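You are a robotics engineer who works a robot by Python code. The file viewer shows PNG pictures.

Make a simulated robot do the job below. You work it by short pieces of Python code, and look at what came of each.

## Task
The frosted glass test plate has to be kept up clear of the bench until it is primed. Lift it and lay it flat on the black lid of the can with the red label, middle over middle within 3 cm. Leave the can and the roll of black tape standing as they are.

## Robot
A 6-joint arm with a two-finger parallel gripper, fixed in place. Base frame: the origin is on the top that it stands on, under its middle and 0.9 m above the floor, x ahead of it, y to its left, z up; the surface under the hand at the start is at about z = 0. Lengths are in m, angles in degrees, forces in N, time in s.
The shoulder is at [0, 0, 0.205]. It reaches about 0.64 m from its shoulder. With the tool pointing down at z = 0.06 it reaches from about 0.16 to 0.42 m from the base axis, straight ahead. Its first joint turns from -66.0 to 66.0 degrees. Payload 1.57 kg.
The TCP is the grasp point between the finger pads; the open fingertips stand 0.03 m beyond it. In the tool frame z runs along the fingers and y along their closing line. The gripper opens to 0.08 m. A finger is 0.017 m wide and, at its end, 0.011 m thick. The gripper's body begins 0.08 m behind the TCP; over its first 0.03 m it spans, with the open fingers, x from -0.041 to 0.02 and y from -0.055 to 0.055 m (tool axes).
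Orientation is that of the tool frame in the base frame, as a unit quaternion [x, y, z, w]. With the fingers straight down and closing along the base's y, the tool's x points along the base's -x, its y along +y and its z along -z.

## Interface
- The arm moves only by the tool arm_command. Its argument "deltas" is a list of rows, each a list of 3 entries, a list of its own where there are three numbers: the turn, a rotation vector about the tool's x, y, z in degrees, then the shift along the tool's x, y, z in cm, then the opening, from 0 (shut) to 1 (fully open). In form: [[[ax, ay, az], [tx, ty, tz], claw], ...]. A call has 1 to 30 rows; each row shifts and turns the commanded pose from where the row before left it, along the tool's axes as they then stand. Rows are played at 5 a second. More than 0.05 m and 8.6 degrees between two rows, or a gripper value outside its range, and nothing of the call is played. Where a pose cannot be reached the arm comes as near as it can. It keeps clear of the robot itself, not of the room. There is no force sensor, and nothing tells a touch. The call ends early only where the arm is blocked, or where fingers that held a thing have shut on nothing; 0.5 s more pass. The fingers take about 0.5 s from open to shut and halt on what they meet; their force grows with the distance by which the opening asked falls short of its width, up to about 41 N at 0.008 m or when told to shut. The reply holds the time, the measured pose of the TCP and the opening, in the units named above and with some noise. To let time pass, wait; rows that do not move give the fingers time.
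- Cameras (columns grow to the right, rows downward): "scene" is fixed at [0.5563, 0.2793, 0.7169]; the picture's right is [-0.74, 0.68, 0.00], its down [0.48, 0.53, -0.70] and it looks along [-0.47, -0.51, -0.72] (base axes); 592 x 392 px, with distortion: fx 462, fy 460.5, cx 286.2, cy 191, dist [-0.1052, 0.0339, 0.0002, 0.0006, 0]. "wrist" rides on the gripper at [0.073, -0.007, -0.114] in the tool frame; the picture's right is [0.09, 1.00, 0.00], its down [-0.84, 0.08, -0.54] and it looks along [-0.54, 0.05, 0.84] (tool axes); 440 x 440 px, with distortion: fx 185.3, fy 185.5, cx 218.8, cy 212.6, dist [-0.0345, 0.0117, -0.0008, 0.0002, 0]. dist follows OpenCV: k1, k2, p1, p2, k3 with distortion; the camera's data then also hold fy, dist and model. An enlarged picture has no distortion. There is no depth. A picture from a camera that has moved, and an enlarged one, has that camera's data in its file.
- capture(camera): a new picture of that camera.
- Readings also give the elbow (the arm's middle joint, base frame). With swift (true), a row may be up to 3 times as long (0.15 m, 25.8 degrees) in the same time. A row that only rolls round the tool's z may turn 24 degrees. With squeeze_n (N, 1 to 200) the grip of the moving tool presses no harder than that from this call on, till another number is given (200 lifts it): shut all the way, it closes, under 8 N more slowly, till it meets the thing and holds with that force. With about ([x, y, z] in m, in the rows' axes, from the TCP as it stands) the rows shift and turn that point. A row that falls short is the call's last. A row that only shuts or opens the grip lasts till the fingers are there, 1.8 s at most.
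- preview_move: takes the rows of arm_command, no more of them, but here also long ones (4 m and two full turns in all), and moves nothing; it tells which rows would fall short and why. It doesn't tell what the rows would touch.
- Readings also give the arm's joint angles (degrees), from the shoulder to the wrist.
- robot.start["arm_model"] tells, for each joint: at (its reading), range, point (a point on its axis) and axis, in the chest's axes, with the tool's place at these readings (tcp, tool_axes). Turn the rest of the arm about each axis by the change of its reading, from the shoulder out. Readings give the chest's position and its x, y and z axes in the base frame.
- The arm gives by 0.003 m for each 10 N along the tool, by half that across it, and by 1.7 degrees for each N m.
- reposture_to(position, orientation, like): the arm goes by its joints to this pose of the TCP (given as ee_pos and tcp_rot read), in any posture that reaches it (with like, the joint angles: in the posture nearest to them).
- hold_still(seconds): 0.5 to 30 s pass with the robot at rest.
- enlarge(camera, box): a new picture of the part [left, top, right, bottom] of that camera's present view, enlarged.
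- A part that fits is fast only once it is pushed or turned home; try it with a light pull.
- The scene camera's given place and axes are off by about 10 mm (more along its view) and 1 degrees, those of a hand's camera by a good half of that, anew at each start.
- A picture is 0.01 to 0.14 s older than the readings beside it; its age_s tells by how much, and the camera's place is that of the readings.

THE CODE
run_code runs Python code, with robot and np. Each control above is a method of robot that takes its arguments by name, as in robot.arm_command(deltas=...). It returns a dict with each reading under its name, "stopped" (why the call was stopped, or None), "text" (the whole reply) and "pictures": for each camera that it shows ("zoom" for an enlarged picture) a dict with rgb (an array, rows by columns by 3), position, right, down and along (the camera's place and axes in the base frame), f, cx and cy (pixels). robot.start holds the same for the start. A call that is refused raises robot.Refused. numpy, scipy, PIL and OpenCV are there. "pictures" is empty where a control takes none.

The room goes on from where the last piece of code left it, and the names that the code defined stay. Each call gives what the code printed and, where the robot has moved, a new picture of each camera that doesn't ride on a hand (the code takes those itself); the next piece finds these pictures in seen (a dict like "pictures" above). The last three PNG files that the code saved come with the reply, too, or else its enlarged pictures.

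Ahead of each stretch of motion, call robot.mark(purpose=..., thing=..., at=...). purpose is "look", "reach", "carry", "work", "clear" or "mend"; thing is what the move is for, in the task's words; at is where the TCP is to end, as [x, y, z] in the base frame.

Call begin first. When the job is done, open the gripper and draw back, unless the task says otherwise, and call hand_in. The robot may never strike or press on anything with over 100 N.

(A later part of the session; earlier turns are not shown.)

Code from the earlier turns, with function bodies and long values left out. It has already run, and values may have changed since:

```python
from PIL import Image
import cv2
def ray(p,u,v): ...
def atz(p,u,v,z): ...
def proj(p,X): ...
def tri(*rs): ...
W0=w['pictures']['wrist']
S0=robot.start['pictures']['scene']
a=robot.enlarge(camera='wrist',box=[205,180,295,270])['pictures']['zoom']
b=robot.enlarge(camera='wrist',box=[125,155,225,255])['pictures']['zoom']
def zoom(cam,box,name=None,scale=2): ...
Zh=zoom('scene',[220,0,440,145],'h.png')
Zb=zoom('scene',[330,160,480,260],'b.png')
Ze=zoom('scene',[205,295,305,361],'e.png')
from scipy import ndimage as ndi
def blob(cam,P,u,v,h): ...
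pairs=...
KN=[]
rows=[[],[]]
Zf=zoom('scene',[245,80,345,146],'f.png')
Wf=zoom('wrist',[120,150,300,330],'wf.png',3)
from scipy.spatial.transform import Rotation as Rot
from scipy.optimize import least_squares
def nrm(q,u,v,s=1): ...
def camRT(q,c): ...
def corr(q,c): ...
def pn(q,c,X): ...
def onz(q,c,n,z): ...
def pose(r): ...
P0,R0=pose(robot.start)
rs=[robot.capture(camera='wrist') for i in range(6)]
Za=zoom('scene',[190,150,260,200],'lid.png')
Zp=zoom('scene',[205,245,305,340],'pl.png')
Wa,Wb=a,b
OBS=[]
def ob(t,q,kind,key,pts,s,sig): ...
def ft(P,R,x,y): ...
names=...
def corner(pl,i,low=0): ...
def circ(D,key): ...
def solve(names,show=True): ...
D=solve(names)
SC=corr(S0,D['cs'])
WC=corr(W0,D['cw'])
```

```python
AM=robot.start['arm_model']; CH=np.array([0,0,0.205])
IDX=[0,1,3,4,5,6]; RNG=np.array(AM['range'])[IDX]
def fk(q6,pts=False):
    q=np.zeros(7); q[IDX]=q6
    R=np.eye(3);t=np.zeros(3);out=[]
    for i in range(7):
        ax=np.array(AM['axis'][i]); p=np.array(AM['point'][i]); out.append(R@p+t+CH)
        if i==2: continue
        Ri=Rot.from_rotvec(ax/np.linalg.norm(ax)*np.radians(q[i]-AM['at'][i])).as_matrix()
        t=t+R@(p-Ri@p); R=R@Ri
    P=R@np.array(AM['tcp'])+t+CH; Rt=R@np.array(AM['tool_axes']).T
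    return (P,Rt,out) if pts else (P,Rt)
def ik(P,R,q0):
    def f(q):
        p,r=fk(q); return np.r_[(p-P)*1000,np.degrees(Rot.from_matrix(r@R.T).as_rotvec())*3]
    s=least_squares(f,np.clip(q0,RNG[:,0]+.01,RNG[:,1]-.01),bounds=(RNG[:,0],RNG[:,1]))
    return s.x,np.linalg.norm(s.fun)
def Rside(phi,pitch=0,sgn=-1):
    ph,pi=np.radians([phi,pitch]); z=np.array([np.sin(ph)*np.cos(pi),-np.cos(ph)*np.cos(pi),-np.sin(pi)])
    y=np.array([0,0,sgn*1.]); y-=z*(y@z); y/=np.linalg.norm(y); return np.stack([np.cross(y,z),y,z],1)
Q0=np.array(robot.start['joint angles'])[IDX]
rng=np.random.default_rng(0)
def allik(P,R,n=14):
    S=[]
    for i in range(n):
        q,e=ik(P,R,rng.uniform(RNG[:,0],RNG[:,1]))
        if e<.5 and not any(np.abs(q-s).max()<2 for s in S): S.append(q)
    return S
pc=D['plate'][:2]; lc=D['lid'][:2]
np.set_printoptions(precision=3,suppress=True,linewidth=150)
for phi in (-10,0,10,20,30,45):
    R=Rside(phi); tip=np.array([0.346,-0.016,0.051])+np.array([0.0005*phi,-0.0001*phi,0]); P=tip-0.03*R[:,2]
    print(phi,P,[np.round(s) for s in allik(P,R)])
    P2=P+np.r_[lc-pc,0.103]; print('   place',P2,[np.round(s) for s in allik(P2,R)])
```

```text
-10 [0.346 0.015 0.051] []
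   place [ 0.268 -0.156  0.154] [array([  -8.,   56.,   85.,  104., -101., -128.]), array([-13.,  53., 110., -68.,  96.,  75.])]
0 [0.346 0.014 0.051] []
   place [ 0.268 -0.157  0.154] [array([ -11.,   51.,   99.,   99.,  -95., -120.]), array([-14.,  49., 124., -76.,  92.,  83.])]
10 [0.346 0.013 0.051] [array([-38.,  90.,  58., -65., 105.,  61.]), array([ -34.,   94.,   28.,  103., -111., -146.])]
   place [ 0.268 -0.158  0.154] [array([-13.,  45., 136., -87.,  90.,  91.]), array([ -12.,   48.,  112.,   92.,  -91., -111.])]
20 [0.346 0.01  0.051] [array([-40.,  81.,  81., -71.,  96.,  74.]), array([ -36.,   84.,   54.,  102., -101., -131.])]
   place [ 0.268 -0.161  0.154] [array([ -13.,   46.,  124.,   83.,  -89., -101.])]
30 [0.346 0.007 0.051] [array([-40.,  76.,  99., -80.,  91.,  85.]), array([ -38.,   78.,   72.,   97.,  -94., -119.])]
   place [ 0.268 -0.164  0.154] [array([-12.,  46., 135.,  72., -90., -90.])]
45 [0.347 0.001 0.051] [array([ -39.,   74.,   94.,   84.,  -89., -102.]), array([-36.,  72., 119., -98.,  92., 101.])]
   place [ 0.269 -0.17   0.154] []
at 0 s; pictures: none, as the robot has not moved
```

```python
def plate_axes(pl):
    u=np.array([np.cos(pl[2]),np.sin(pl[2]),0]);return np.array([pl[0],pl[1],pl[3]-pl[6]/2]),u,np.array([-u[1],u[0],0])
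C,u,v=plate_axes(D['plate'])
PHI=16; RG=Rside(PHI)
tip=C+0.045*u+0.022*v; PG=tip-0.03*RG[:,2]; PP=PG-0.055*RG[:,2]
print(PG,PP)
def bez(cp,t):
    cp=[np.array(c,float) for c in cp]
    while len(cp)>1: cp=[(1-t)*a+t*b for a,b in zip(cp,cp[1:])]
    return cp[0]
def slerp(Ra,Rb,t): return Ra@Rot.from_rotvec(t*Rot.from_matrix(Ra.T@Rb).as_rotvec()).as_matrix()
def rows(Pc,Rc,path):
    out=[]
    for P,R,g in path:
        out.append([np.degrees(Rot.from_matrix(Rc.T@R).as_rotvec()).tolist(),(100*Rc.T@(P-Pc)).tolist(),float(g)]); Pc,Rc=P,R
    return out
N=22
ss=lambda t:t*t*(3-2*t)
path=[]
for i in range(1,N+1):
    t=0.5*ss(i/N)+0.5*i/N
    path.append((bez([P0,[0.22,-0.06,0.25],PP+[-0.01,0.0,0.10],PP],t),slerp(R0,RG,t),1-0.55*t))
q=Q0
for P,R,g in path:
    q,e=ik(P,R,q); pts=fk(q,True)[2]
    print(P,np.round(q),round(e,1),'tip',P+0.03*R[:,2],'elb',pts[3],'wr',pts[5])
print(robot.preview_move(deltas=rows(P0,R0,path))['text'])
```

```text
[0.34  0.013 0.051] [0.325 0.065 0.051]
[ 0.149 -0.17   0.262] [ 37.   0.  84.  -2.  94. -37.] 0.0 tip [ 0.15  -0.171  0.232] elb [ 0.02  -0.015  0.432] wr [ 0.148 -0.161  0.475]
[ 0.157 -0.159  0.26 ] [ 31.  -3.  89.  -4.  91. -32.] 0.0 tip [ 0.157 -0.161  0.23 ] elb [ 0.011 -0.007  0.433] wr [ 0.154 -0.139  0.473]
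[ 0.165 -0.146  0.257] [ 24.  -6.  94.  -7.  88. -25.] 0.0 tip [ 0.166 -0.15   0.227] elb [ 0.001 -0.     0.433] wr [ 0.161 -0.114  0.469]
[ 0.175 -0.131  0.253] [ 15.  -8.  99. -11.  85. -16.] 0.0 tip [ 0.176 -0.137  0.224] elb [-0.008  0.002  0.433] wr [ 0.168 -0.086  0.462]
[ 0.186 -0.115  0.248] [  5.  -9. 104. -16.  82.  -6.] 0.0 tip [ 0.187 -0.123  0.219] elb [-0.014  0.001  0.433] wr [ 0.176 -0.056  0.454]
[ 0.197 -0.098  0.242] [ -4.  -9. 108. -21.  80.   5.] 0.0 tip [ 0.199 -0.109  0.214] elb [-0.014 -0.001  0.433] wr [ 0.185 -0.024  0.442]
[ 0.21  -0.081  0.234] [-13.  -8. 111. -26.  79.  15.] 0.0 tip [ 0.212 -0.093  0.207] elb [-0.006 -0.002  0.433] wr [0.194 0.009 0.427]
[ 0.222 -0.063  0.225] [-21.  -4. 113. -30.  79.  25.] 0.0 tip [ 0.225 -0.078  0.199] elb [0.007 0.003 0.433] wr [0.203 0.042 0.41 ]
[ 0.235 -0.046  0.214] [-28.   1. 114. -34.  79.  34.] 0.0 tip [ 0.238 -0.062  0.189] elb [0.025 0.013 0.431] wr [0.212 0.075 0.389]
[ 0.247 -0.028  0.202] [-33.   8. 114. -37.  79.  42.] 0.0 tip [ 0.251 -0.047  0.179] elb [0.045 0.03  0.427] wr [0.221 0.107 0.366]
[ 0.259 -0.012  0.19 ] [-37.  15. 112. -40.  80.  48.] 0.0 tip [ 0.263 -0.033  0.168] elb [0.065 0.049 0.418] wr [0.23  0.137 0.34 ]
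[0.271 0.003 0.176] [-41.  23. 109. -43.  81.  53.] 0.0 tip [ 0.275 -0.02   0.157] elb [0.083 0.071 0.405] wr [0.237 0.164 0.313]
[0.281 0.017 0.162] [-43.  31. 106. -45.  83.  57.] 0.0 tip [ 0.286 -0.007  0.145] elb [0.1   0.093 0.388] wr [0.244 0.189 0.283]
[0.291 0.029 0.147] [-45.  39. 101. -48.  85.  60.] 0.0 tip [0.296 0.003 0.132] elb [0.114 0.113 0.367] wr [0.25  0.21  0.253]
[0.299 0.039 0.132] [-46.  47.  96. -49.  88.  62.] 0.0 tip [0.305 0.013 0.12 ] elb [0.125 0.131 0.344] wr [0.255 0.228 0.223]
[0.306 0.047 0.118] [-47.  54.  91. -51.  91.  64.] 0.0 tip [0.313 0.02  0.108] elb [0.134 0.145 0.319] wr [0.259 0.242 0.193]
[0.312 0.054 0.104] [-48.  61.  85. -53.  94.  64.] 0.0 tip [0.319 0.026 0.096] elb [0.141 0.156 0.293] wr [0.262 0.254 0.163]
[0.317 0.059 0.091] [-48.  68.  79. -55.  97.  65.] 0.0 tip [0.324 0.031 0.085] elb [0.146 0.164 0.268] wr [0.264 0.262 0.136]
[0.32  0.062 0.079] [-49.  74.  74. -57. 100.  64.] 0.0 tip [0.328 0.034 0.074] elb [0.149 0.168 0.243] wr [0.266 0.267 0.11 ]
[0.323 0.064 0.068] [-49.  80.  68. -58. 102.  64.] 0.0 tip [0.33  0.035 0.065] elb [0.15  0.171 0.221] wr [0.266 0.27  0.087]
[0.324 0.065 0.059] [-49.  85.  63. -60. 105.  63.] 0.0 tip [0.332 0.036 0.057] elb [0.151 0.171 0.201] wr [0.266 0.271 0.067]
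[0.325 0.065 0.051] [-48.  89.  59. -62. 106.  62.] 0.0 tip [0.333 0.037 0.051] elb [0.151 0.17  0.184] wr [0.266 0.271 0.051]
every row is in reach
at 0 s; pictures: scene
```

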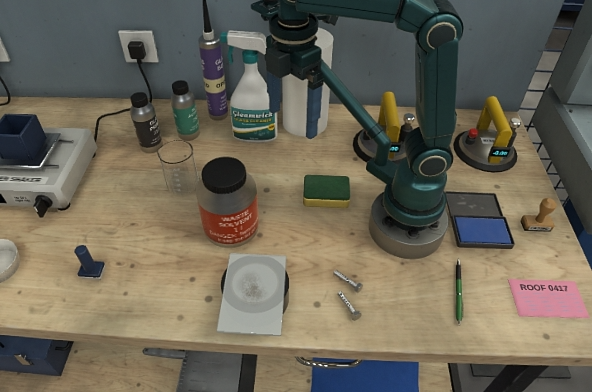

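```python
ZbC=corr(Zb,D['cs']);ZhC=corr(Zh,D['cs'])
print(tri(ray(ZbC,140,41),ray(WC,269,14)))
for uv in [(197,15)]:
    print([atz(ZbC,*uv,z) for z in (0.08,0.1,0.12)])
for uv in [(440,385),(272,185),(125,25)]:
    print(uv,[(z,atz(ZhC,*uv,z)[:2].round(3).tolist(),round(float(np.linalg.norm(atz(ZhC,*uv,z)[:2])),3)) for z in (0.15,0.2,0.25,0.3,0.35,0.4)])
```

```text
(array([-0.008, -0.124,  0.067]), [np.float64(0.00019140238759889378), np.float64(0.00019140238759890896)])
[array([-0.033, -0.109,  0.08 ]), array([-0.014, -0.097,  0.1  ]), array([ 0.005, -0.085,  0.12 ])]
(440, 385) [(0.15, [-0.02, -0.097], 0.099), (0.2, [0.032, -0.065], 0.072), (0.25, [0.083, -0.032], 0.089), (0.3, [0.135, 0.001], 0.135), (0.35, [0.186, 0.034], 0.189), (0.4, [0.238, 0.066], 0.247)]
(272, 185) [(0.15, [-0.118, -0.366], 0.385), (0.2, [-0.058, -0.309], 0.315), (0.25, [0.002, -0.253], 0.253), (0.3, [0.063, -0.196], 0.206), (0.35, [0.123, -0.139], 0.186), (0.4, [0.183, -0.082], 0.201)]
(125, 25) [(0.15, [-0.223, -0.69], 0.725), (0.2, [-0.154, -0.604], 0.623), (0.25, [-0.084, -0.518], 0.525), (0.3, [-0.014, -0.433], 0.433), (0.35, [0.055, -0.347], 0.351), (0.4, [0.125, -0.261], 0.29)]
at 0 s; pictures: none, as the robot has not moved
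```

```python
robot.mark(purpose='reach',thing='frosted glass test plate',at=PG.tolist())
r1=robot.arm_command(deltas=rows(P0,R0,path[:17]))
print(r1['text']); CMD=path[16][:2]
P1,R1=pose(r1); print(P1-CMD[0],np.degrees(Rot.from_matrix(CMD[1].T@R1).as_rotvec()))
W1=robot.capture(camera='wrist')['pictures']['wrist']
def overlay(q,c,name,s=2,P=None,R=None,g=None,pl=None):
    qc=corr(q,c); im=cv2.resize(q['rgb'],None,fx=s,fy=s,interpolation=cv2.INTER_CUBIC)
    def dots(X,col):
        for p in proj(qc,np.array(X)):
            if np.abs(p).max()<5000: cv2.circle(im,(int(round((p[0]+.5)*s-.5)),int(round((p[1]+.5)*s-.5))),2,col,-1)
    pl=D['plate'] if pl is None else pl
    dots([corner(pl,i,l) for i in range(4) for l in (0,1)],(255,0,0))
    th=np.linspace(0,2*np.pi,24,endpoint=False)
    for k in ('lid','roll0','roll1'):
        Cc,r=circ(D,k); dots(Cc+r*np.stack([np.cos(th),np.sin(th),0*th],1),(0,255,0))
    dots([np.r_[D['k%d'%i],0] for i in range(len(KN))],(0,0,255))
    if P is not None: dots([ft(P,R,x,y) for x in (-.0085,.0085) for y in (-g/2,g/2)],(255,255,0))
    Image.fromarray(im).save(name)
overlay(W1,D['cw'],'w1.png',3,P1,R1,r1['grip_width'])
```

```text
time: 4.0
ee_pos: [0.3101, 0.0529, 0.1057]
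tcp_rot: [-0.083, 0.796, -0.594, 0.083]
grip_width: 0.044
joint angles: [-47.9, 60.8, 0.0, 85.8, -52.9, 93.5, 64.8]
elbow: [0.1397, 0.1559, 0.2952]
joints allow a turn about the tool's z of: [100.0, -230.0]
chest position: [-0.0005, -0.0001, 0.2063]
chest axes: [[1.0, 0.0, 0.0], [0.0, 1.0, 0.0], [0.0, 0.0, 1.0]]
[-0.002 -0.001  0.002] [-0.253  0.108  0.046]
at 4 s; pictures: scene, w1.png
```

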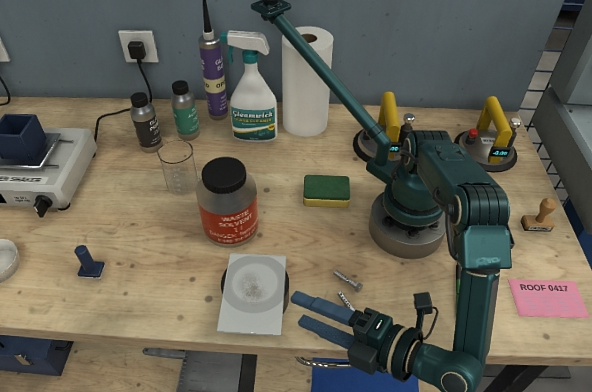

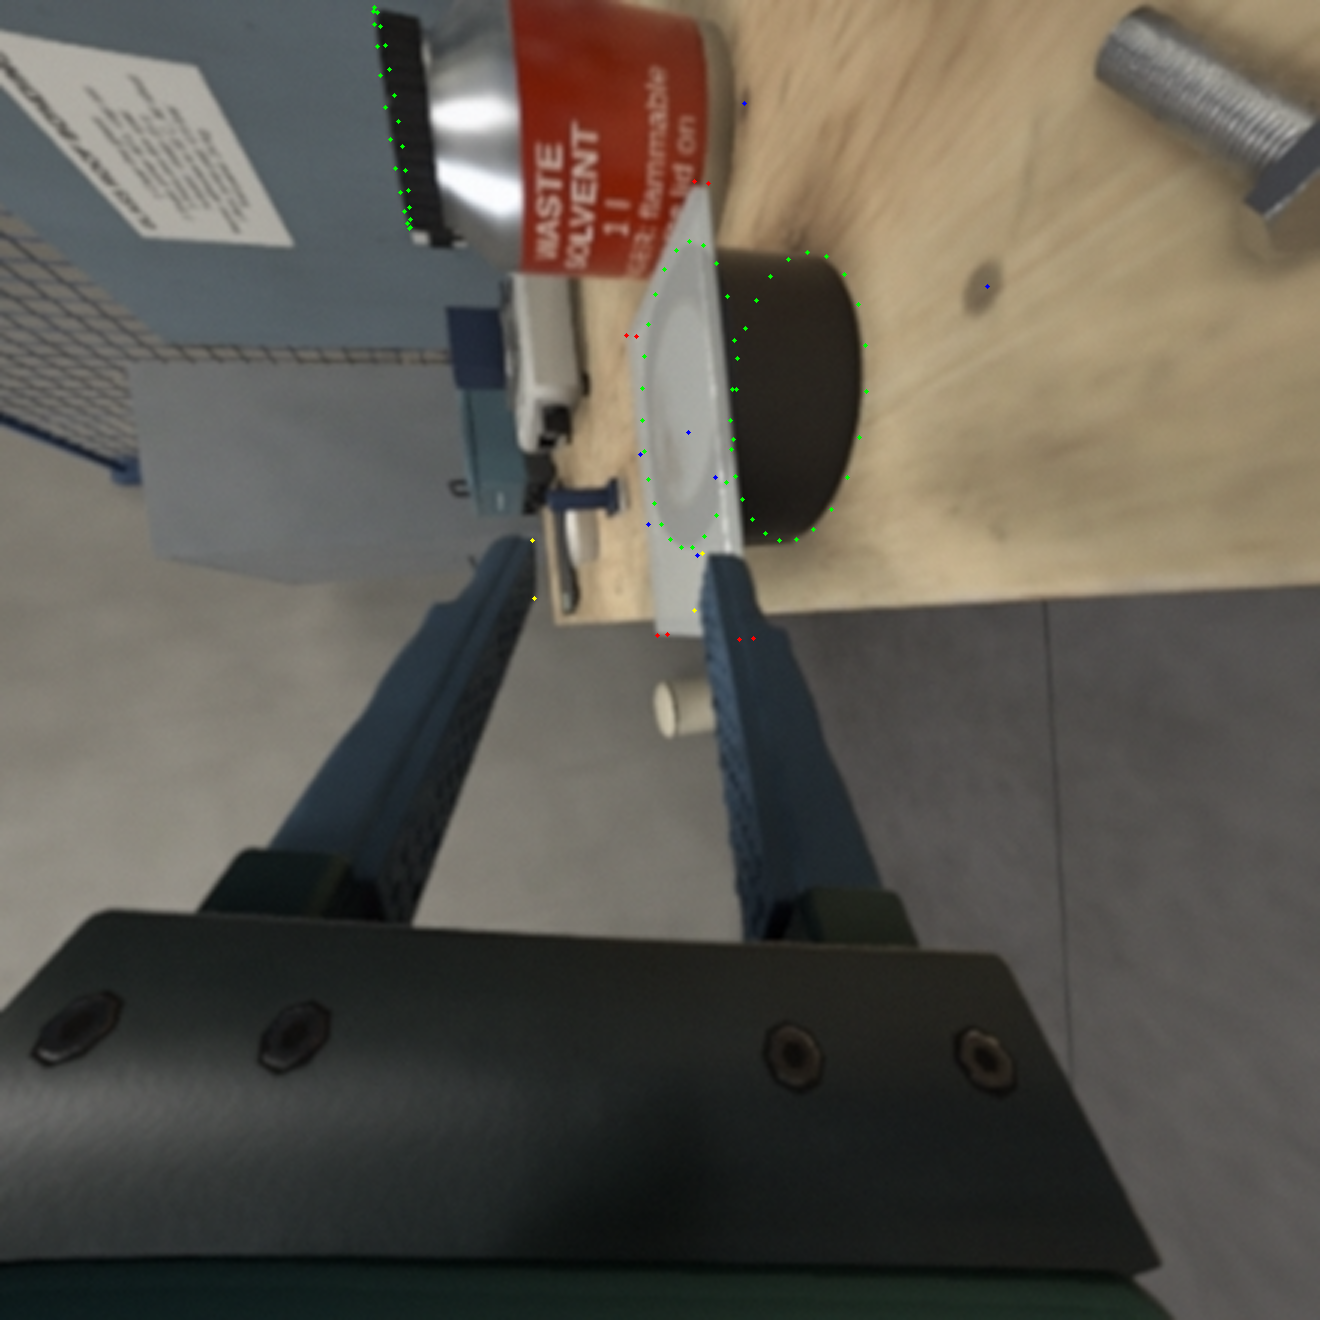

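```python
W1a=zoom('wrist',[160,50,340,230]); overlay(W1a,D['cw'],'a.png',3,P1,R1,r1['grip_width'])
W1b=zoom('wrist',[100,0,200,100]); overlay(W1b,D['cw'],'b.png',2)
Z1f=zoom('scene',[265,280,355,340]); overlay(Z1f,D['cs'],'c.png',2,P1,R1,r1['grip_width'])
```

```text
at 4 s; pictures: a.png, b.png, c.png
```

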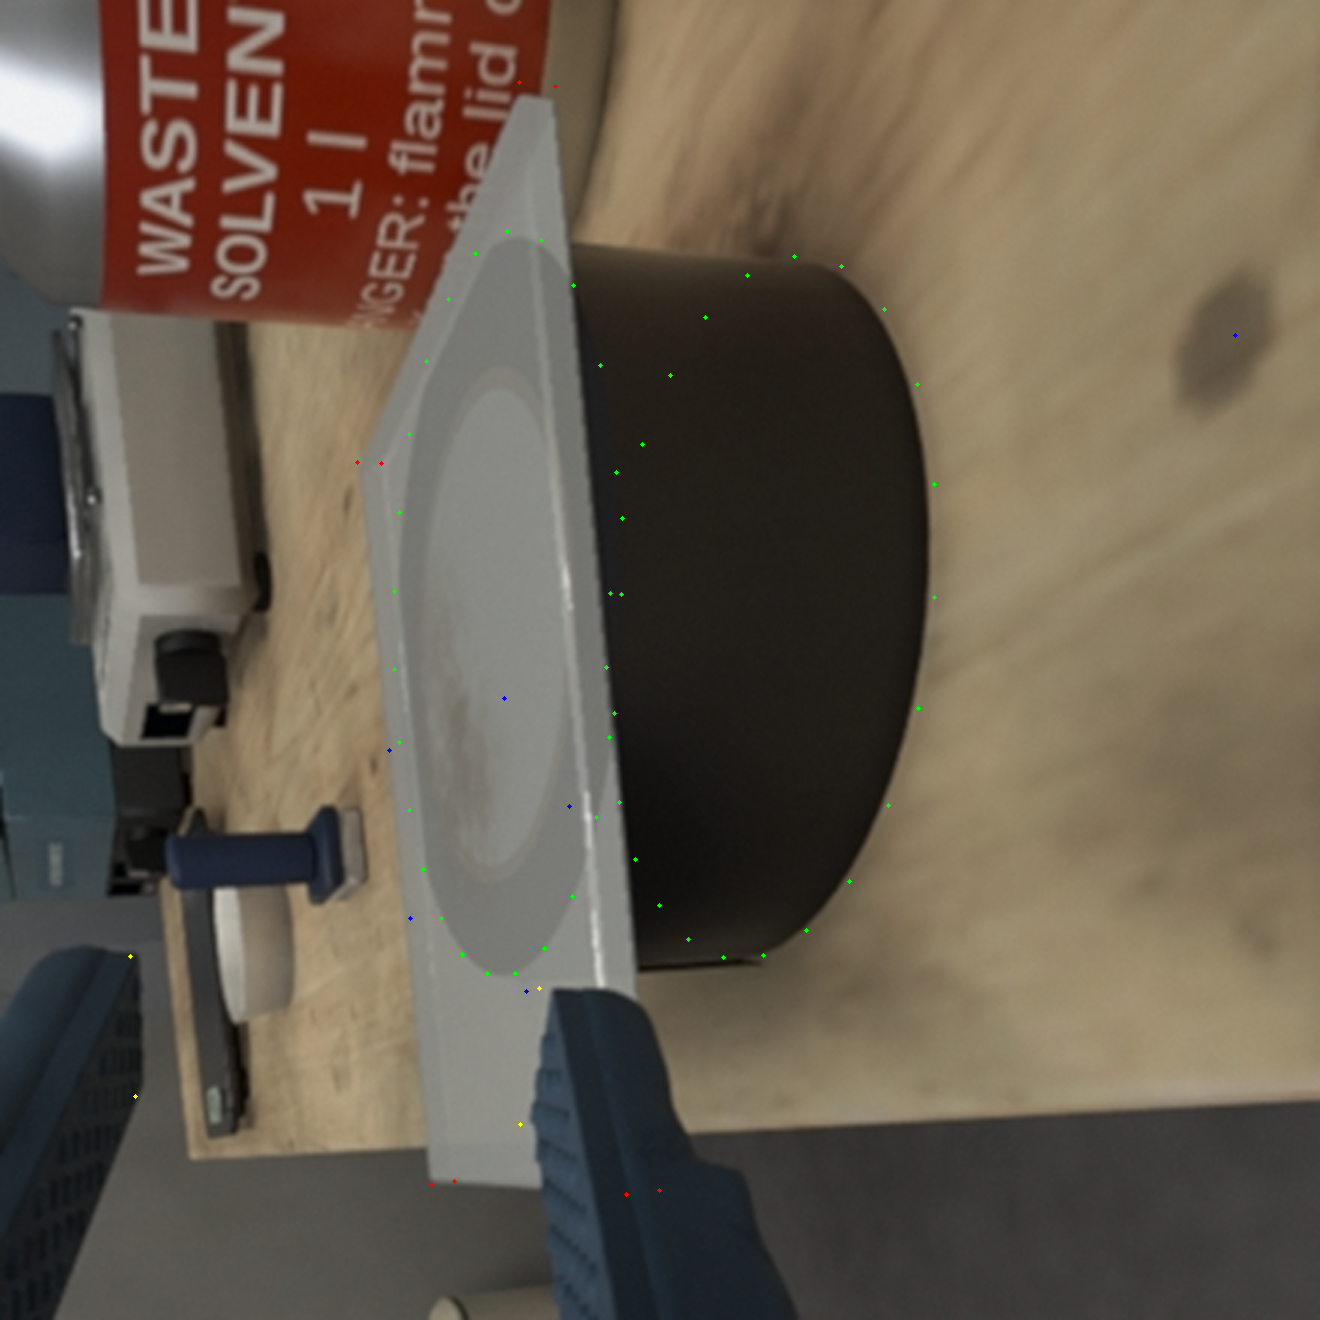

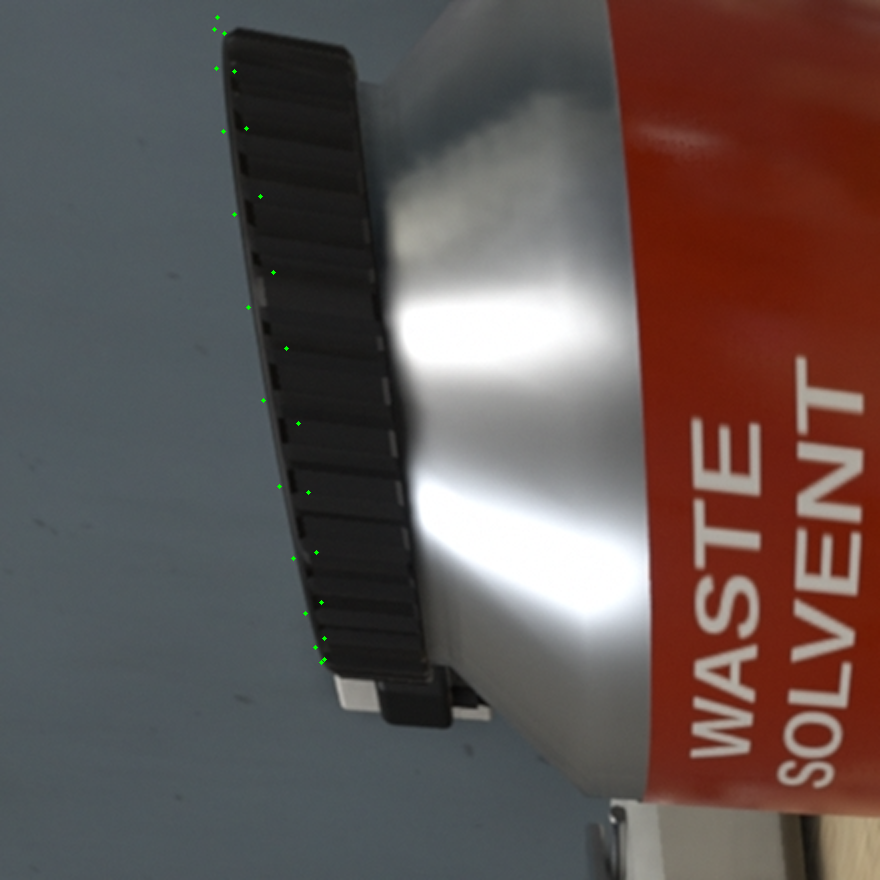

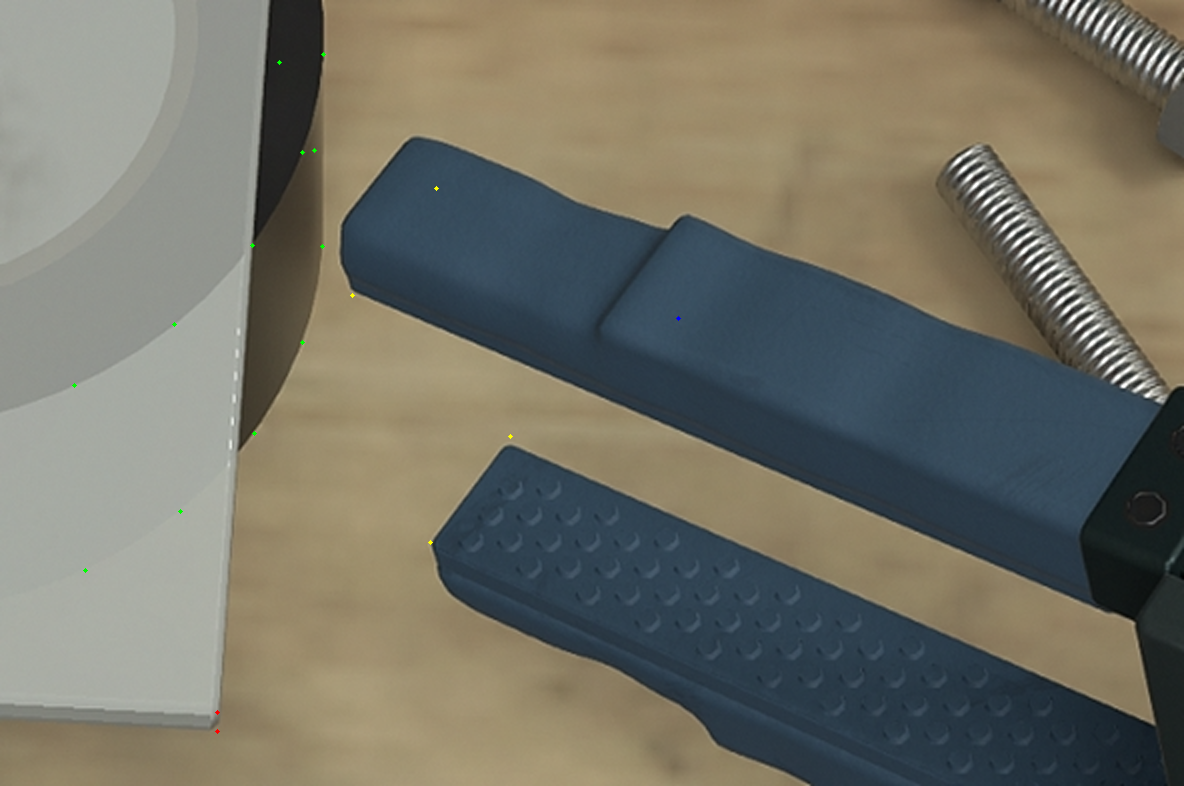

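```python
D['dw1']=np.zeros(6)
ob('w1',W1a,'plate',(1,0),[(521,92)],3,0.002);ob('w1',W1a,'plate',(1,1),[(552,96)],3,0.002)
ob('w1',W1a,'plate',(0,0),[(360,464)],3,0.002);ob('w1',W1a,'plate',(3,0),[(431,1184)],3,0.002)
ob('w1',W1a,'knot',2,[(1224,340)],3,0.003)
ob('w1',W1a,'circ','roll0',[(929,550),(914,384),(914,708),(846,880),(880,312)],3,0.002)
ob('w1',W1a,'circ','roll1',[(520,237),(502,976),(400,600)],3,0.002)
ob('w1',W1b,'circ','lid',[(223,68),(238,214),(252,307),(284,486),(309,612)],2,0.002)
g=r1['grip_width']
ob('w1',W1a,'fix',ft(P1,R1,.0078,-g/2),[(138,952)],3,0.005);ob('w1',W1a,'fix',ft(P1,R1,.0078,g/2),[(552,990)],3,0.005)
ob('s',Z1f,'fix',ft(P1,R1,.0078,g/2),[(508,444)],2,0.001);ob('s',Z1f,'fix',ft(P1,R1,-.0078,g/2),[(432,540)],2,0.001);ob('s',Z1f,'fix',ft(P1,R1,-.0078,-g/2),[(352,290)],2,0.001)
np.set_printoptions(precision=4)
D=solve(D)
C,u,v=plate_axes(D['plate'])
tip=C+0.045*u+0.021*v; PG=tip-0.03*RG[:,2]; PP=PG-0.055*RG[:,2]
print(PG, 'roll gap',[np.linalg.norm(ft(PG,RG,x,0)[:2]-D['roll'][:2])-D['roll'][2] for x in(-.0085,.0085)])
p2=[]
N=10
for i in range(1,N+1):
    t=0.5*ss(i/N)+0.5*i/N
    p2.append((bez([CMD[0],PP+[-0.004,0.004,0.01],PP+[0,0.003,-0.002],PP+0.012*RG[:,2],PG-0.022*RG[:,2]],t),slerp(CMD[1],RG,ss(min(1,t/0.7))*.5+.5*min(1,t/.7)),0.45))
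for P,R,g in p2:
    print(P,[ (np.array([(ft(P,R,x,0.018)-C)@u,(ft(P,R,x,0.018)-C)@v,ft(P,R,x,0.018)[2]])) for x in (-.0085,.0085)])
print(robot.preview_move(deltas=rows(*CMD,p2))['text'])
```

```text
cs [-0.0064 -0.0003  0.0098 -0.0109 -0.0107 -0.0077] +- [0.0018 0.002  0.0013 0.0025 0.0023 0.0016]
cw [ 0.0103  0.0005  0.0108  0.004  -0.0009  0.0061] +- [0.0006 0.0005 0.0007 0.0015 0.0018 0.0019]
plate [ 0.3323 -0.0639  0.7832  0.0534  0.1484  0.099   0.005 ] +- [0.0004 0.0004 0.0025 0.0003 0.0004 0.0003 0.0003]
lid [ 0.2542 -0.235   0.1519  0.038 ] +- [0.0004 0.0004 0.0004 0.0001]
roll [ 0.3182 -0.078   0.0571] +- [0.0004 0.0004 0.0001]
base [0.0737] +- [0.0006]
dw1 [-0.0001  0.0002 -0.0006  0.0006 -0.0001 -0.0001] +- [0.0004 0.0004 0.0005 0.0016 0.0016 0.0016]
cost 24.775238388497165 172
w1 fix [0.3087 0.0293 0.0759] [-2.0584  0.2917]
[0.3411 0.0115 0.0509] roll gap [np.float64(0.01723171539078868), np.float64(0.005643904764262998)]
[0.3145 0.0574 0.0938] [array([0.0683, 0.073 , 0.0689]), array([0.0538, 0.0818, 0.0683])]
[0.3173 0.0607 0.0819] [array([0.0723, 0.0727, 0.0577]), array([0.0578, 0.0814, 0.0572])]
[0.3203 0.0629 0.0708] [array([0.0755, 0.0712, 0.0478]), array([0.0608, 0.0798, 0.0474])]
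[0.323  0.0631 0.062 ] [array([0.077 , 0.0684, 0.0404]), array([0.0623, 0.0769, 0.0402])]
[0.3255 0.061  0.056 ] [array([0.0768, 0.0641, 0.0361]), array([0.062 , 0.0724, 0.0359])]
[0.3277 0.0567 0.0526] [array([0.075 , 0.0587, 0.0341]), array([0.0601, 0.0669, 0.034 ])]
[0.3298 0.0508 0.0512] [array([0.0721, 0.0526, 0.0332]), array([0.0572, 0.0608, 0.0332])]
[0.3318 0.0441 0.0508] [array([0.0688, 0.0465, 0.0328]), array([0.0539, 0.0547, 0.0328])]
[0.3336 0.0377 0.0509] [array([0.0656, 0.0407, 0.0329]), array([0.0507, 0.0489, 0.0329])]
[0.335  0.0327 0.0509] [array([0.0631, 0.0362, 0.0329]), array([0.0482, 0.0444, 0.0329])]
every row is in reach
at 4 s; pictures: scene
```

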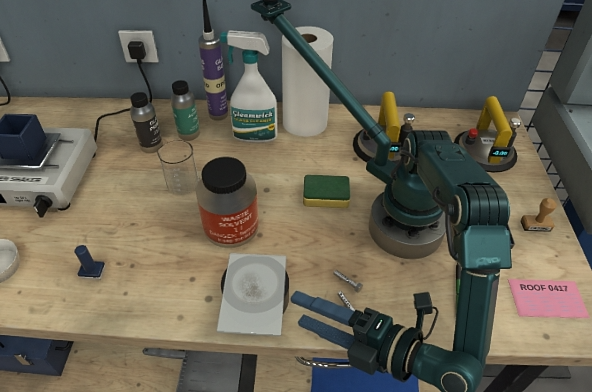

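```python
robot.mark(purpose='reach',thing='frosted glass test plate',at=PG.tolist())
r2=robot.arm_command(deltas=rows(*CMD,p2)); CMD=p2[-1][:2]
print(r2['text'])
P2,R2=pose(r2); print(P2-CMD[0],np.degrees(Rot.from_matrix(CMD[1].T@R2).as_rotvec()))
W2a=zoom('wrist',[110,50,300,240]); overlay(W2a,D['cw'],'a.png',3,P2,R2,r2['grip_width'])
Z2f=zoom('scene',[205,265,395,391]); overlay(Z2f,D['cs'],'c.png',2,P2,R2,r2['grip_width'])
```

```text
time: 6.4
ee_pos: [0.3333, 0.0332, 0.0523]
tcp_rot: [0.097, -0.7, 0.7, -0.101]
grip_width: 0.036
joint angles: [-43.8, 84.7, 0.0, 70.4, -64.5, 101.2, 67.9]
elbow: [0.1662, 0.1555, 0.2023]
joints allow a turn about the tool's z of: [100.0, -240.0]
chest position: [-0.0005, -0.0001, 0.2063]
chest axes: [[1.0, 0.0, 0.0], [0.0, 1.0, 0.0], [0.0, 0.0, 1.0]]
[-0.0017  0.0005  0.0014] [ 0.0451 -0.0997  0.321 ]
at 6 s; pictures: scene, a.png, c.png
```

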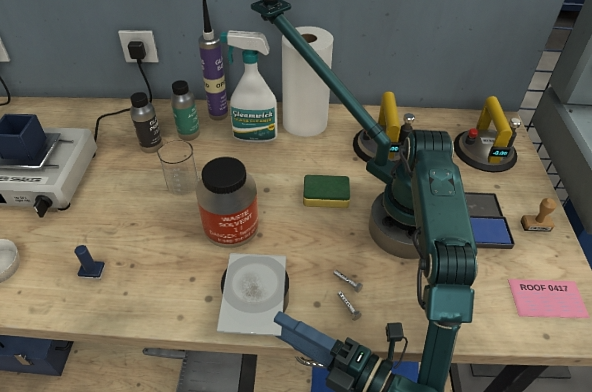

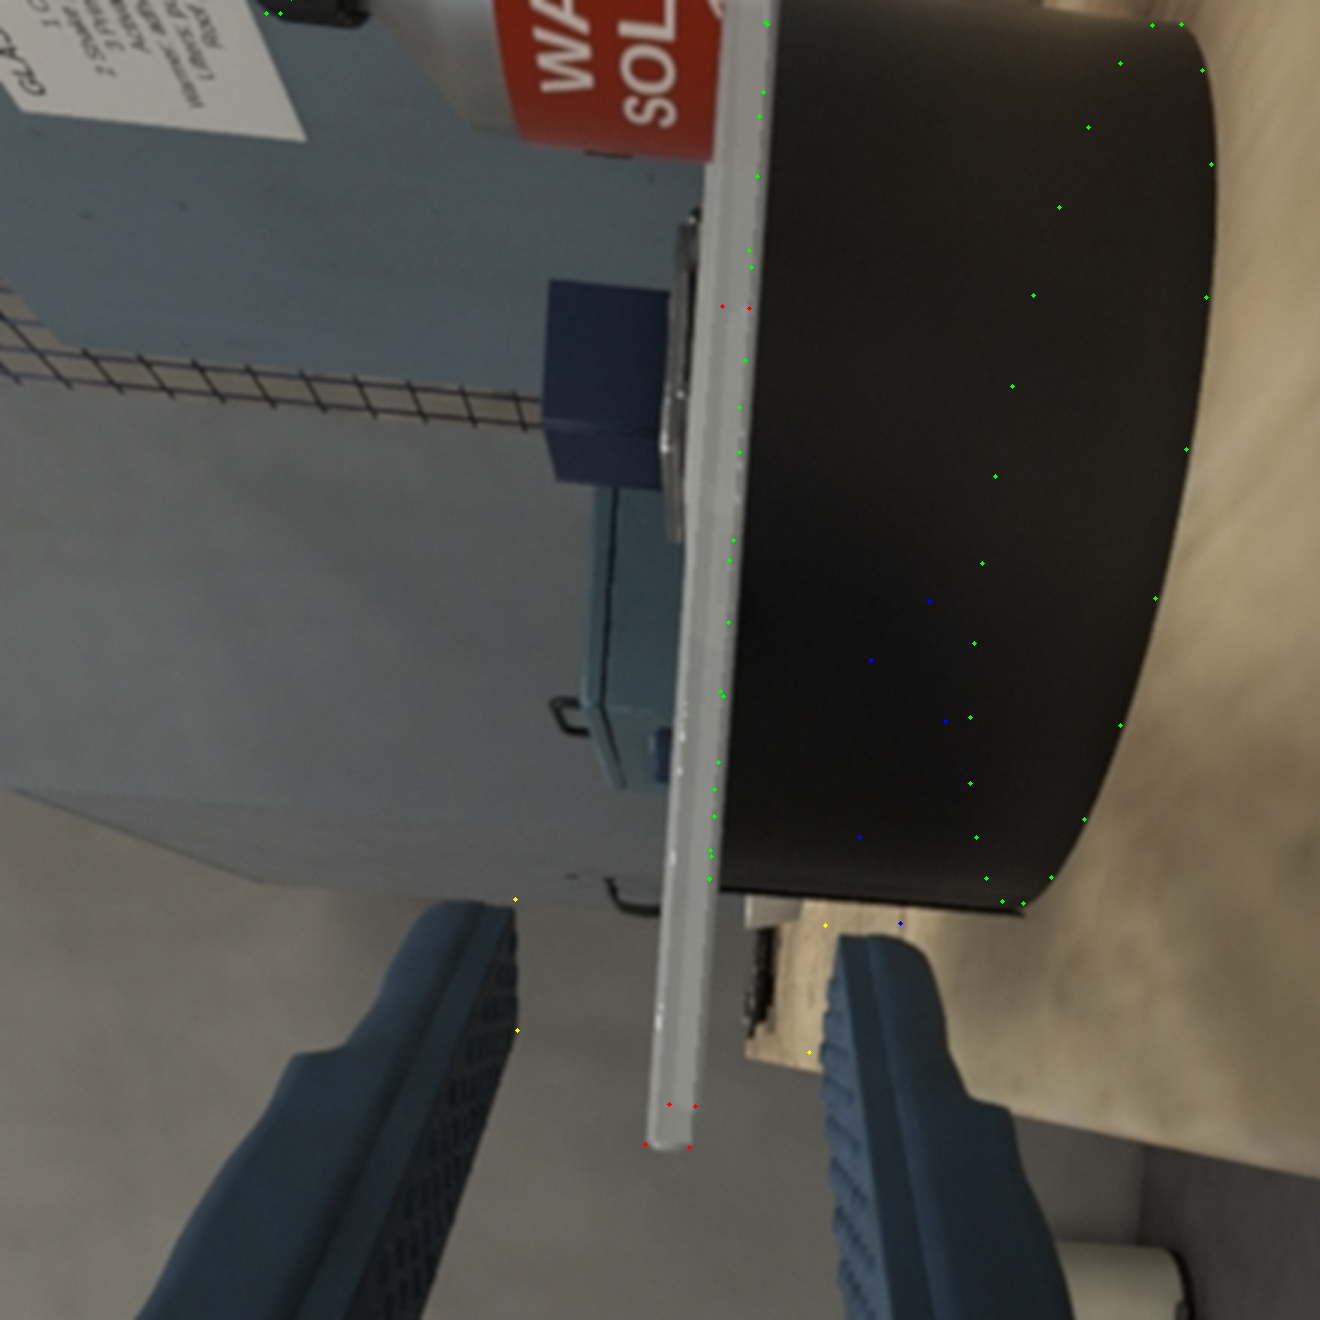

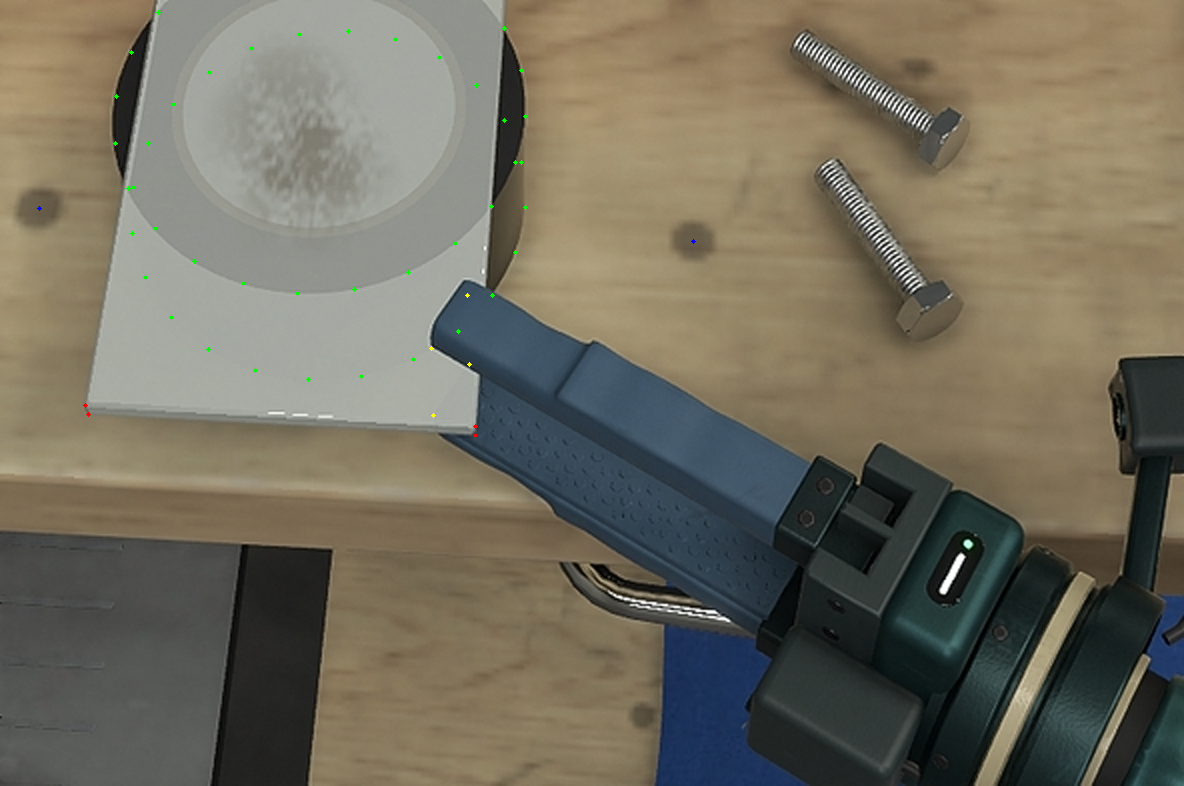

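```python
BIAS=np.array([-0.0017,0.0,0.0012])
T=PG-BIAS
p3=[(CMD[0]+(T-CMD[0])*t,RG,g) for t,g in ((.35,.40),(.7,.33),(.92,.26),(1,.2))]+[(T,RG,0.0)]
robot.mark(purpose='reach',thing='frosted glass test plate',at=PG.tolist())
r3=robot.arm_command(deltas=rows(*CMD,p3)); CMD=p3[-1][:2]
print(r3['text'])
P3,R3=pose(r3); print(P3-CMD[0],np.degrees(Rot.from_matrix(CMD[1].T@R3).as_rotvec()))
W3=robot.capture(camera='wrist')['pictures']['wrist']; overlay(W3,D['cw'],'a.png',3,P3,R3,r3['grip_width'])
W3a=zoom('wrist',[110,0,350,240])
Z3f=zoom('scene',[190,245,340,345]); overlay(Z3f,D['cs'],'c.png',2,P3,R3,r3['grip_width'])
```

```text
time: 8.1
ee_pos: [0.3422, 0.0106, 0.0518]
tcp_rot: [0.098, -0.7, 0.7, -0.1]
grip_width: 0.0056
joint angles: [-40.0, 83.3, 0.0, 74.9, -67.5, 98.7, 70.1]
elbow: [0.1738, 0.1486, 0.2068]
joints allow a turn about the tool's z of: [100.0, -240.0]
chest position: [-0.0005, -0.0001, 0.2063]
chest axes: [[1.0, 0.0, 0.0], [0.0, 1.0, 0.0], [0.0, 0.0, 1.0]]
[-0.0006 -0.0009  0.0021] [ 0.0226 -0.0997  0.1605]
at 8 s; pictures: scene, a.png, c.png
```

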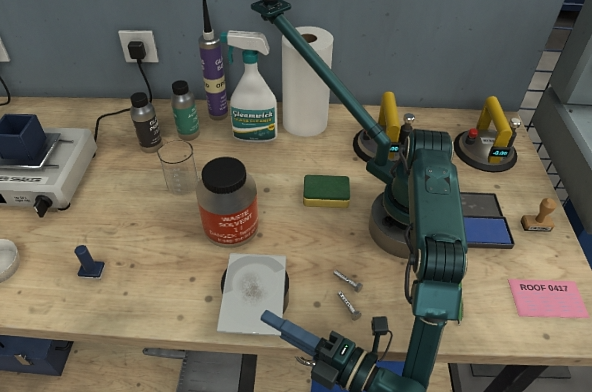

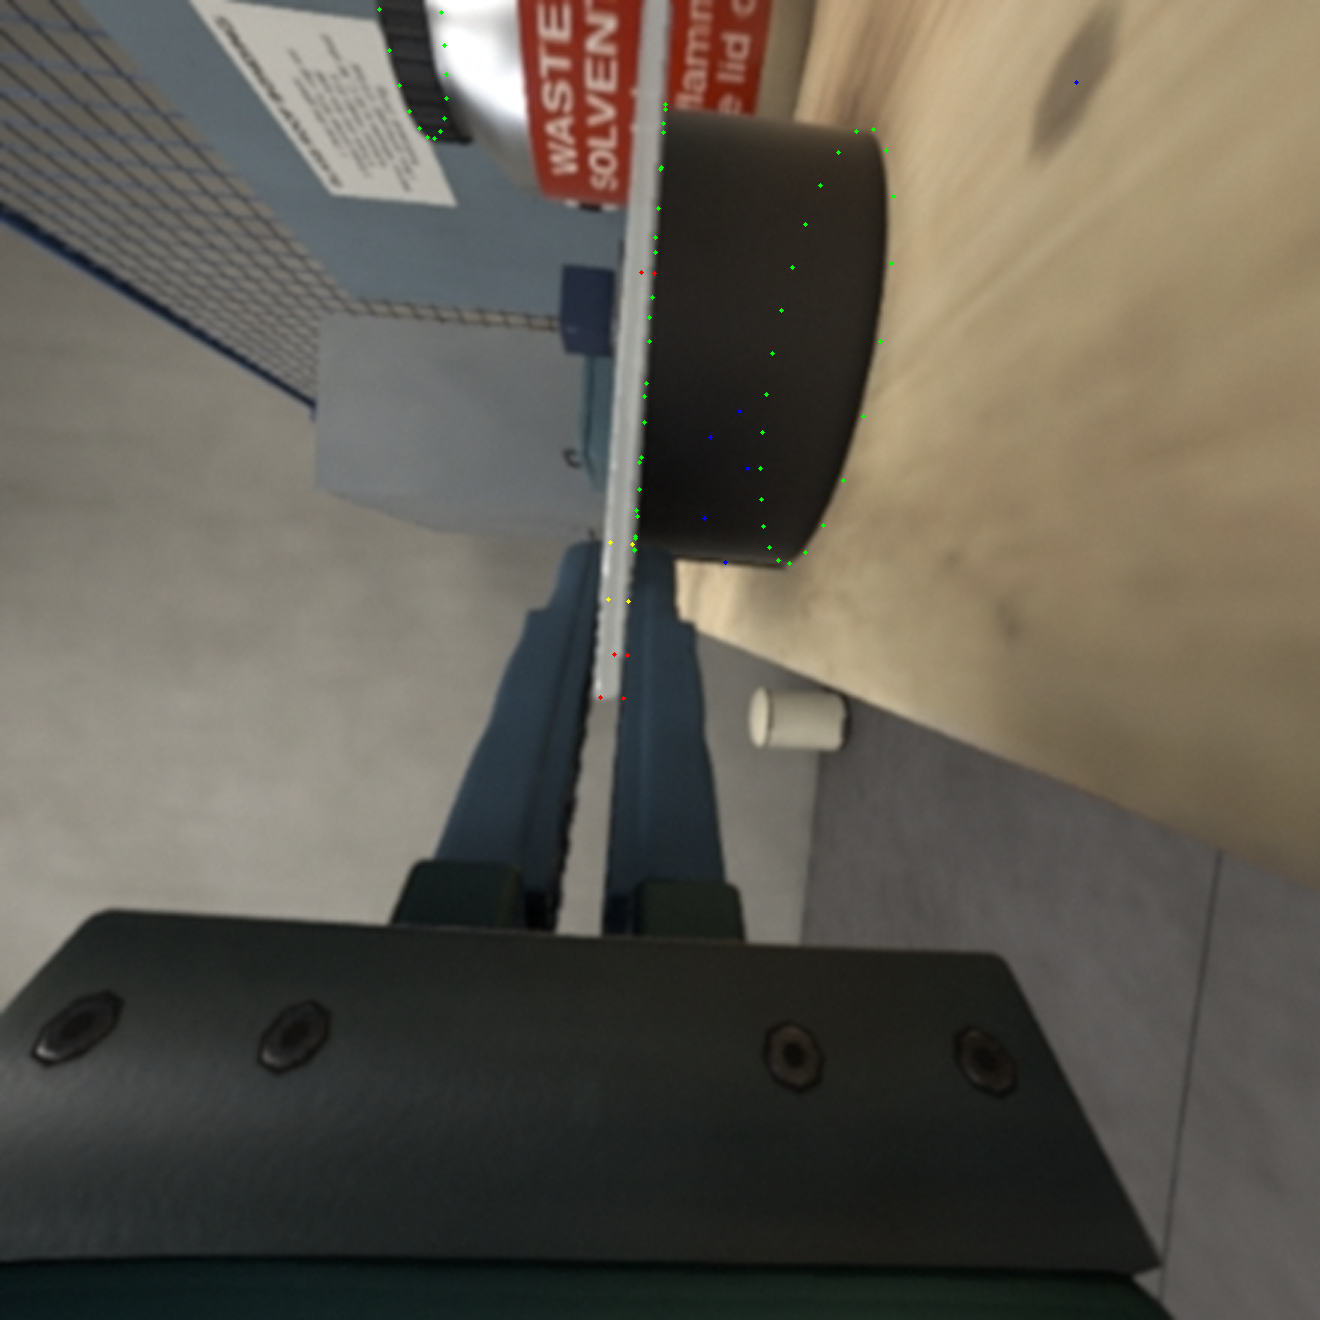

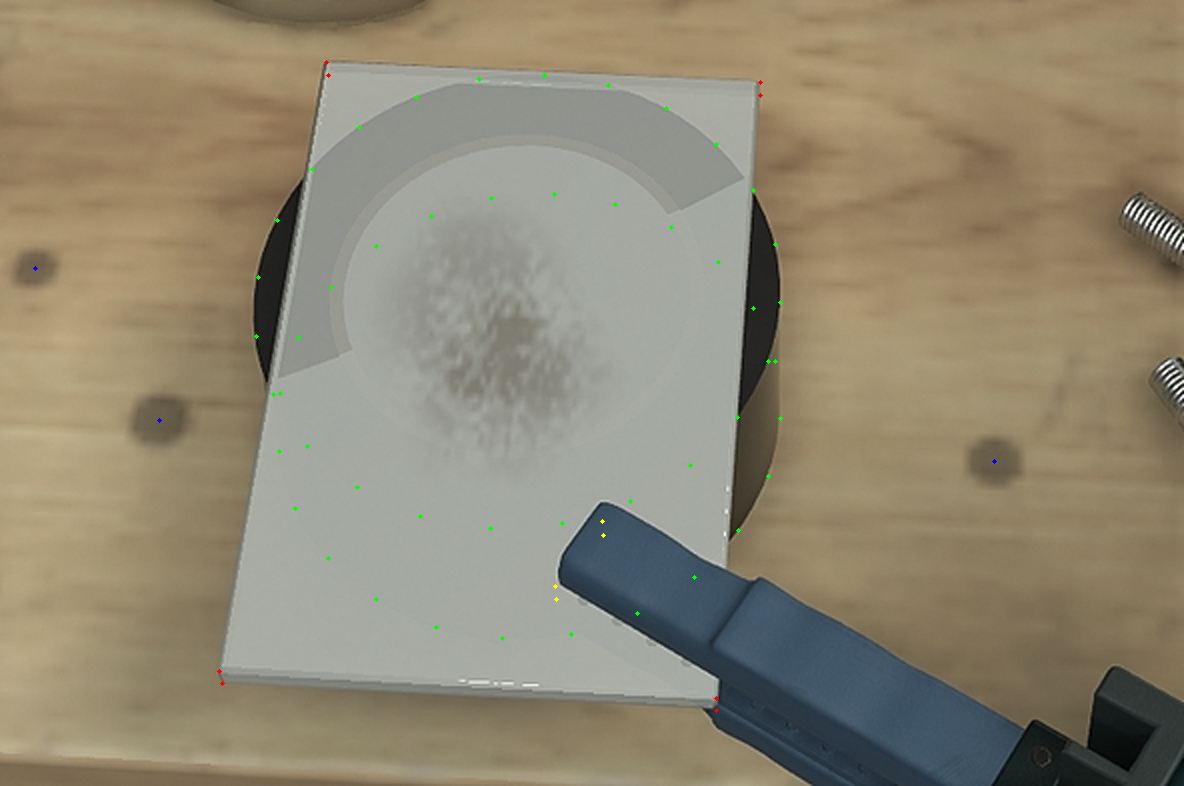

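```python
Ct=R3.T@(C-P3); Ct[1]=0
CT=[R3.T@(corner(D['plate'],i,1)+[0,0,0.0009]-P3) for i in range(4)]
print(Ct)
L=D['lid'][:3]
def place_pose(phi,off=0.003):
    R=Rside(phi); h=R@(np.array([0.0085,0,0.03])-Ct); h[2]=0; h/=np.linalg.norm(h)
    return L+[0,0,0.0026]+off*h-R@Ct,R
qg=np.array(r3['joint angles'])[IDX]
for phi in (-5,0,5,10,16):
    P,R=place_pose(phi); q,e=ik(P,R,qg); q2,e2=ik(P-0.075*R[:,2],R,q)
    print(phi,P,q.round(),round(e,1),q2.round(),round(e2,1),'wrist',fk(q,True)[2][5],'cam',P+R@[0.073,-0.007,-0.114])
PL,RL=place_pose(5)
HOV=PL+[0,0,0.016]
N=18;p4=[]
for i in range(1,N+1):
    t=0.65*ss(i/N)+0.35*i/N
    p4.append((bez([CMD[0],CMD[0]+[0,0,0.07],CMD[0]+[-0.005,-0.005,0.17],HOV+[0.005,0.015,0.04],HOV],t),slerp(RG,RL,ss(t)),0))
q=qg
for P,R,g in p4:
    cs_=[P+R@c for c in CT]; E=np.concatenate([np.linspace(cs_[i],cs_[(i+1)%4],30) for i in range(4)])
    q,e=ik(P,R,q)
    print(P,q.round(),round(e,1),'dist to can axis',np.linalg.norm(E[:,:2]-L[:2],axis=1).min().round(3),'over lid',(E[:,2].min()-L[2]).round(3))
print(robot.preview_move(deltas=rows(*CMD,p4+[(PL,RL,0),(PL-0.04*RL[:,2],RL,0.3),(PL-0.08*RL[:,2],RL,0.3)]))['text'])
```

```text
[0.0302 0.     0.0689]
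-5 [ 0.2919 -0.1665  0.1545] [-10.  54. 109. -75.  95.  73.] 0.0 [-24.  58.  98. -63. 102.  68.] 0.0 wrist [0.3106 0.0466 0.1545] cam [ 0.2291 -0.0466  0.1615]
0 [ 0.2858 -0.1635  0.1545] [-12.  50. 118. -79.  92.  79.] 0.0 [-27.  54. 109. -64.  98.  74.] 0.0 wrist [0.2858 0.0505 0.1545] cam [ 0.2128 -0.0495  0.1615]
5 [ 0.2795 -0.161   0.1545] [-12.  48. 127. -83.  91.  84.] 0.0 [-30.  50. 119. -65.  94.  80.] 0.0 wrist [0.2608 0.0522 0.1545] cam [ 0.1968 -0.0538  0.1615]
10 [ 0.2729 -0.1591  0.1545] [-13.  45. 135. -87.  90.  90.] 0.0 [-33.  47. 129. -67.  92.  86.] 0.0 wrist [0.2358 0.0517 0.1545] cam [ 0.1812 -0.0595  0.1615]
16 [ 0.2649 -0.1576  0.1545] [-13.  43. 144. -93.  90.  97.] 0.0 [-37.  44. 141. -69.  88.  94.] 0.0 wrist [0.2059 0.0482 0.1545] cam [ 0.1633 -0.0681  0.1615]
[0.3428 0.0115 0.0569] [-40.  82.  76. -68.  99.  70.] 0.0 dist to can axis 0.104 over lid -0.098
[0.3426 0.0113 0.0674] [-40.  80.  78. -68.  99.  69.] 0.0 dist to can axis 0.104 over lid -0.087
[0.3423 0.0106 0.0809] [-40.  76.  81. -68.  99.  69.] 0.0 dist to can axis 0.103 over lid -0.074
[0.3414 0.0087 0.0969] [-40.  73.  84. -68.  99.  68.] 0.0 dist to can axis 0.1 over lid -0.058
[0.3398 0.005  0.1145] [-39.  69.  87. -68. 100.  67.] 0.0 dist to can axis 0.096 over lid -0.04
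[ 0.3373 -0.0013  0.1327] [-38.  65.  90. -68. 100.  67.] 0.0 dist to can axis 0.088 over lid -0.022
[ 0.3335 -0.0109  0.1502] [-37.  60.  94. -68. 100.  66.] 0.0 dist to can axis 0.077 over lid -0.004
[ 0.3285 -0.024   0.1659] [-36.  56.  98. -68. 100.  66.] 0.0 dist to can axis 0.062 over lid 0.011
[ 0.3224 -0.0405  0.1787] [-33.  52. 103. -69. 100.  67.] 0.0 dist to can axis 0.044 over lid 0.024
[ 0.3154 -0.0596  0.188 ] [-31.  48. 108. -70.  99.  68.] 0.0 dist to can axis 0.023 over lid 0.033
[ 0.308  -0.0801  0.1934] [-28.  45. 113. -72.  97.  69.] 0.0 dist to can axis 0.002 over lid 0.039
[ 0.3007 -0.1004  0.1952] [-24.  43. 117. -74.  96.  71.] 0.0 dist to can axis 0.014 over lid 0.041
[ 0.2941 -0.1191  0.1939] [-21.  42. 121. -76.  94.  73.] 0.0 dist to can axis 0.024 over lid 0.039
[ 0.2886 -0.1347  0.1902] [-18.  41. 124. -78.  93.  75.] 0.0 dist to can axis 0.032 over lid 0.036
[ 0.2844 -0.1466  0.1851] [-16.  41. 126. -80.  92.  77.] 0.0 dist to can axis 0.039 over lid 0.03
[ 0.2817 -0.1545  0.1795] [-14.  42. 127. -81.  92.  79.] 0.0 dist to can axis 0.044 over lid 0.025
[ 0.2801 -0.159   0.1744] [-13.  43. 127. -82.  91.  81.] 0.0 dist to can axis 0.047 over lid 0.02
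[ 0.2795 -0.161   0.1705] [-12.  44. 128. -83.  91.  81.] 0.0 dist to can axis 0.048 over lid 0.016
every row is in reach
at 8 s; pictures: scene
```

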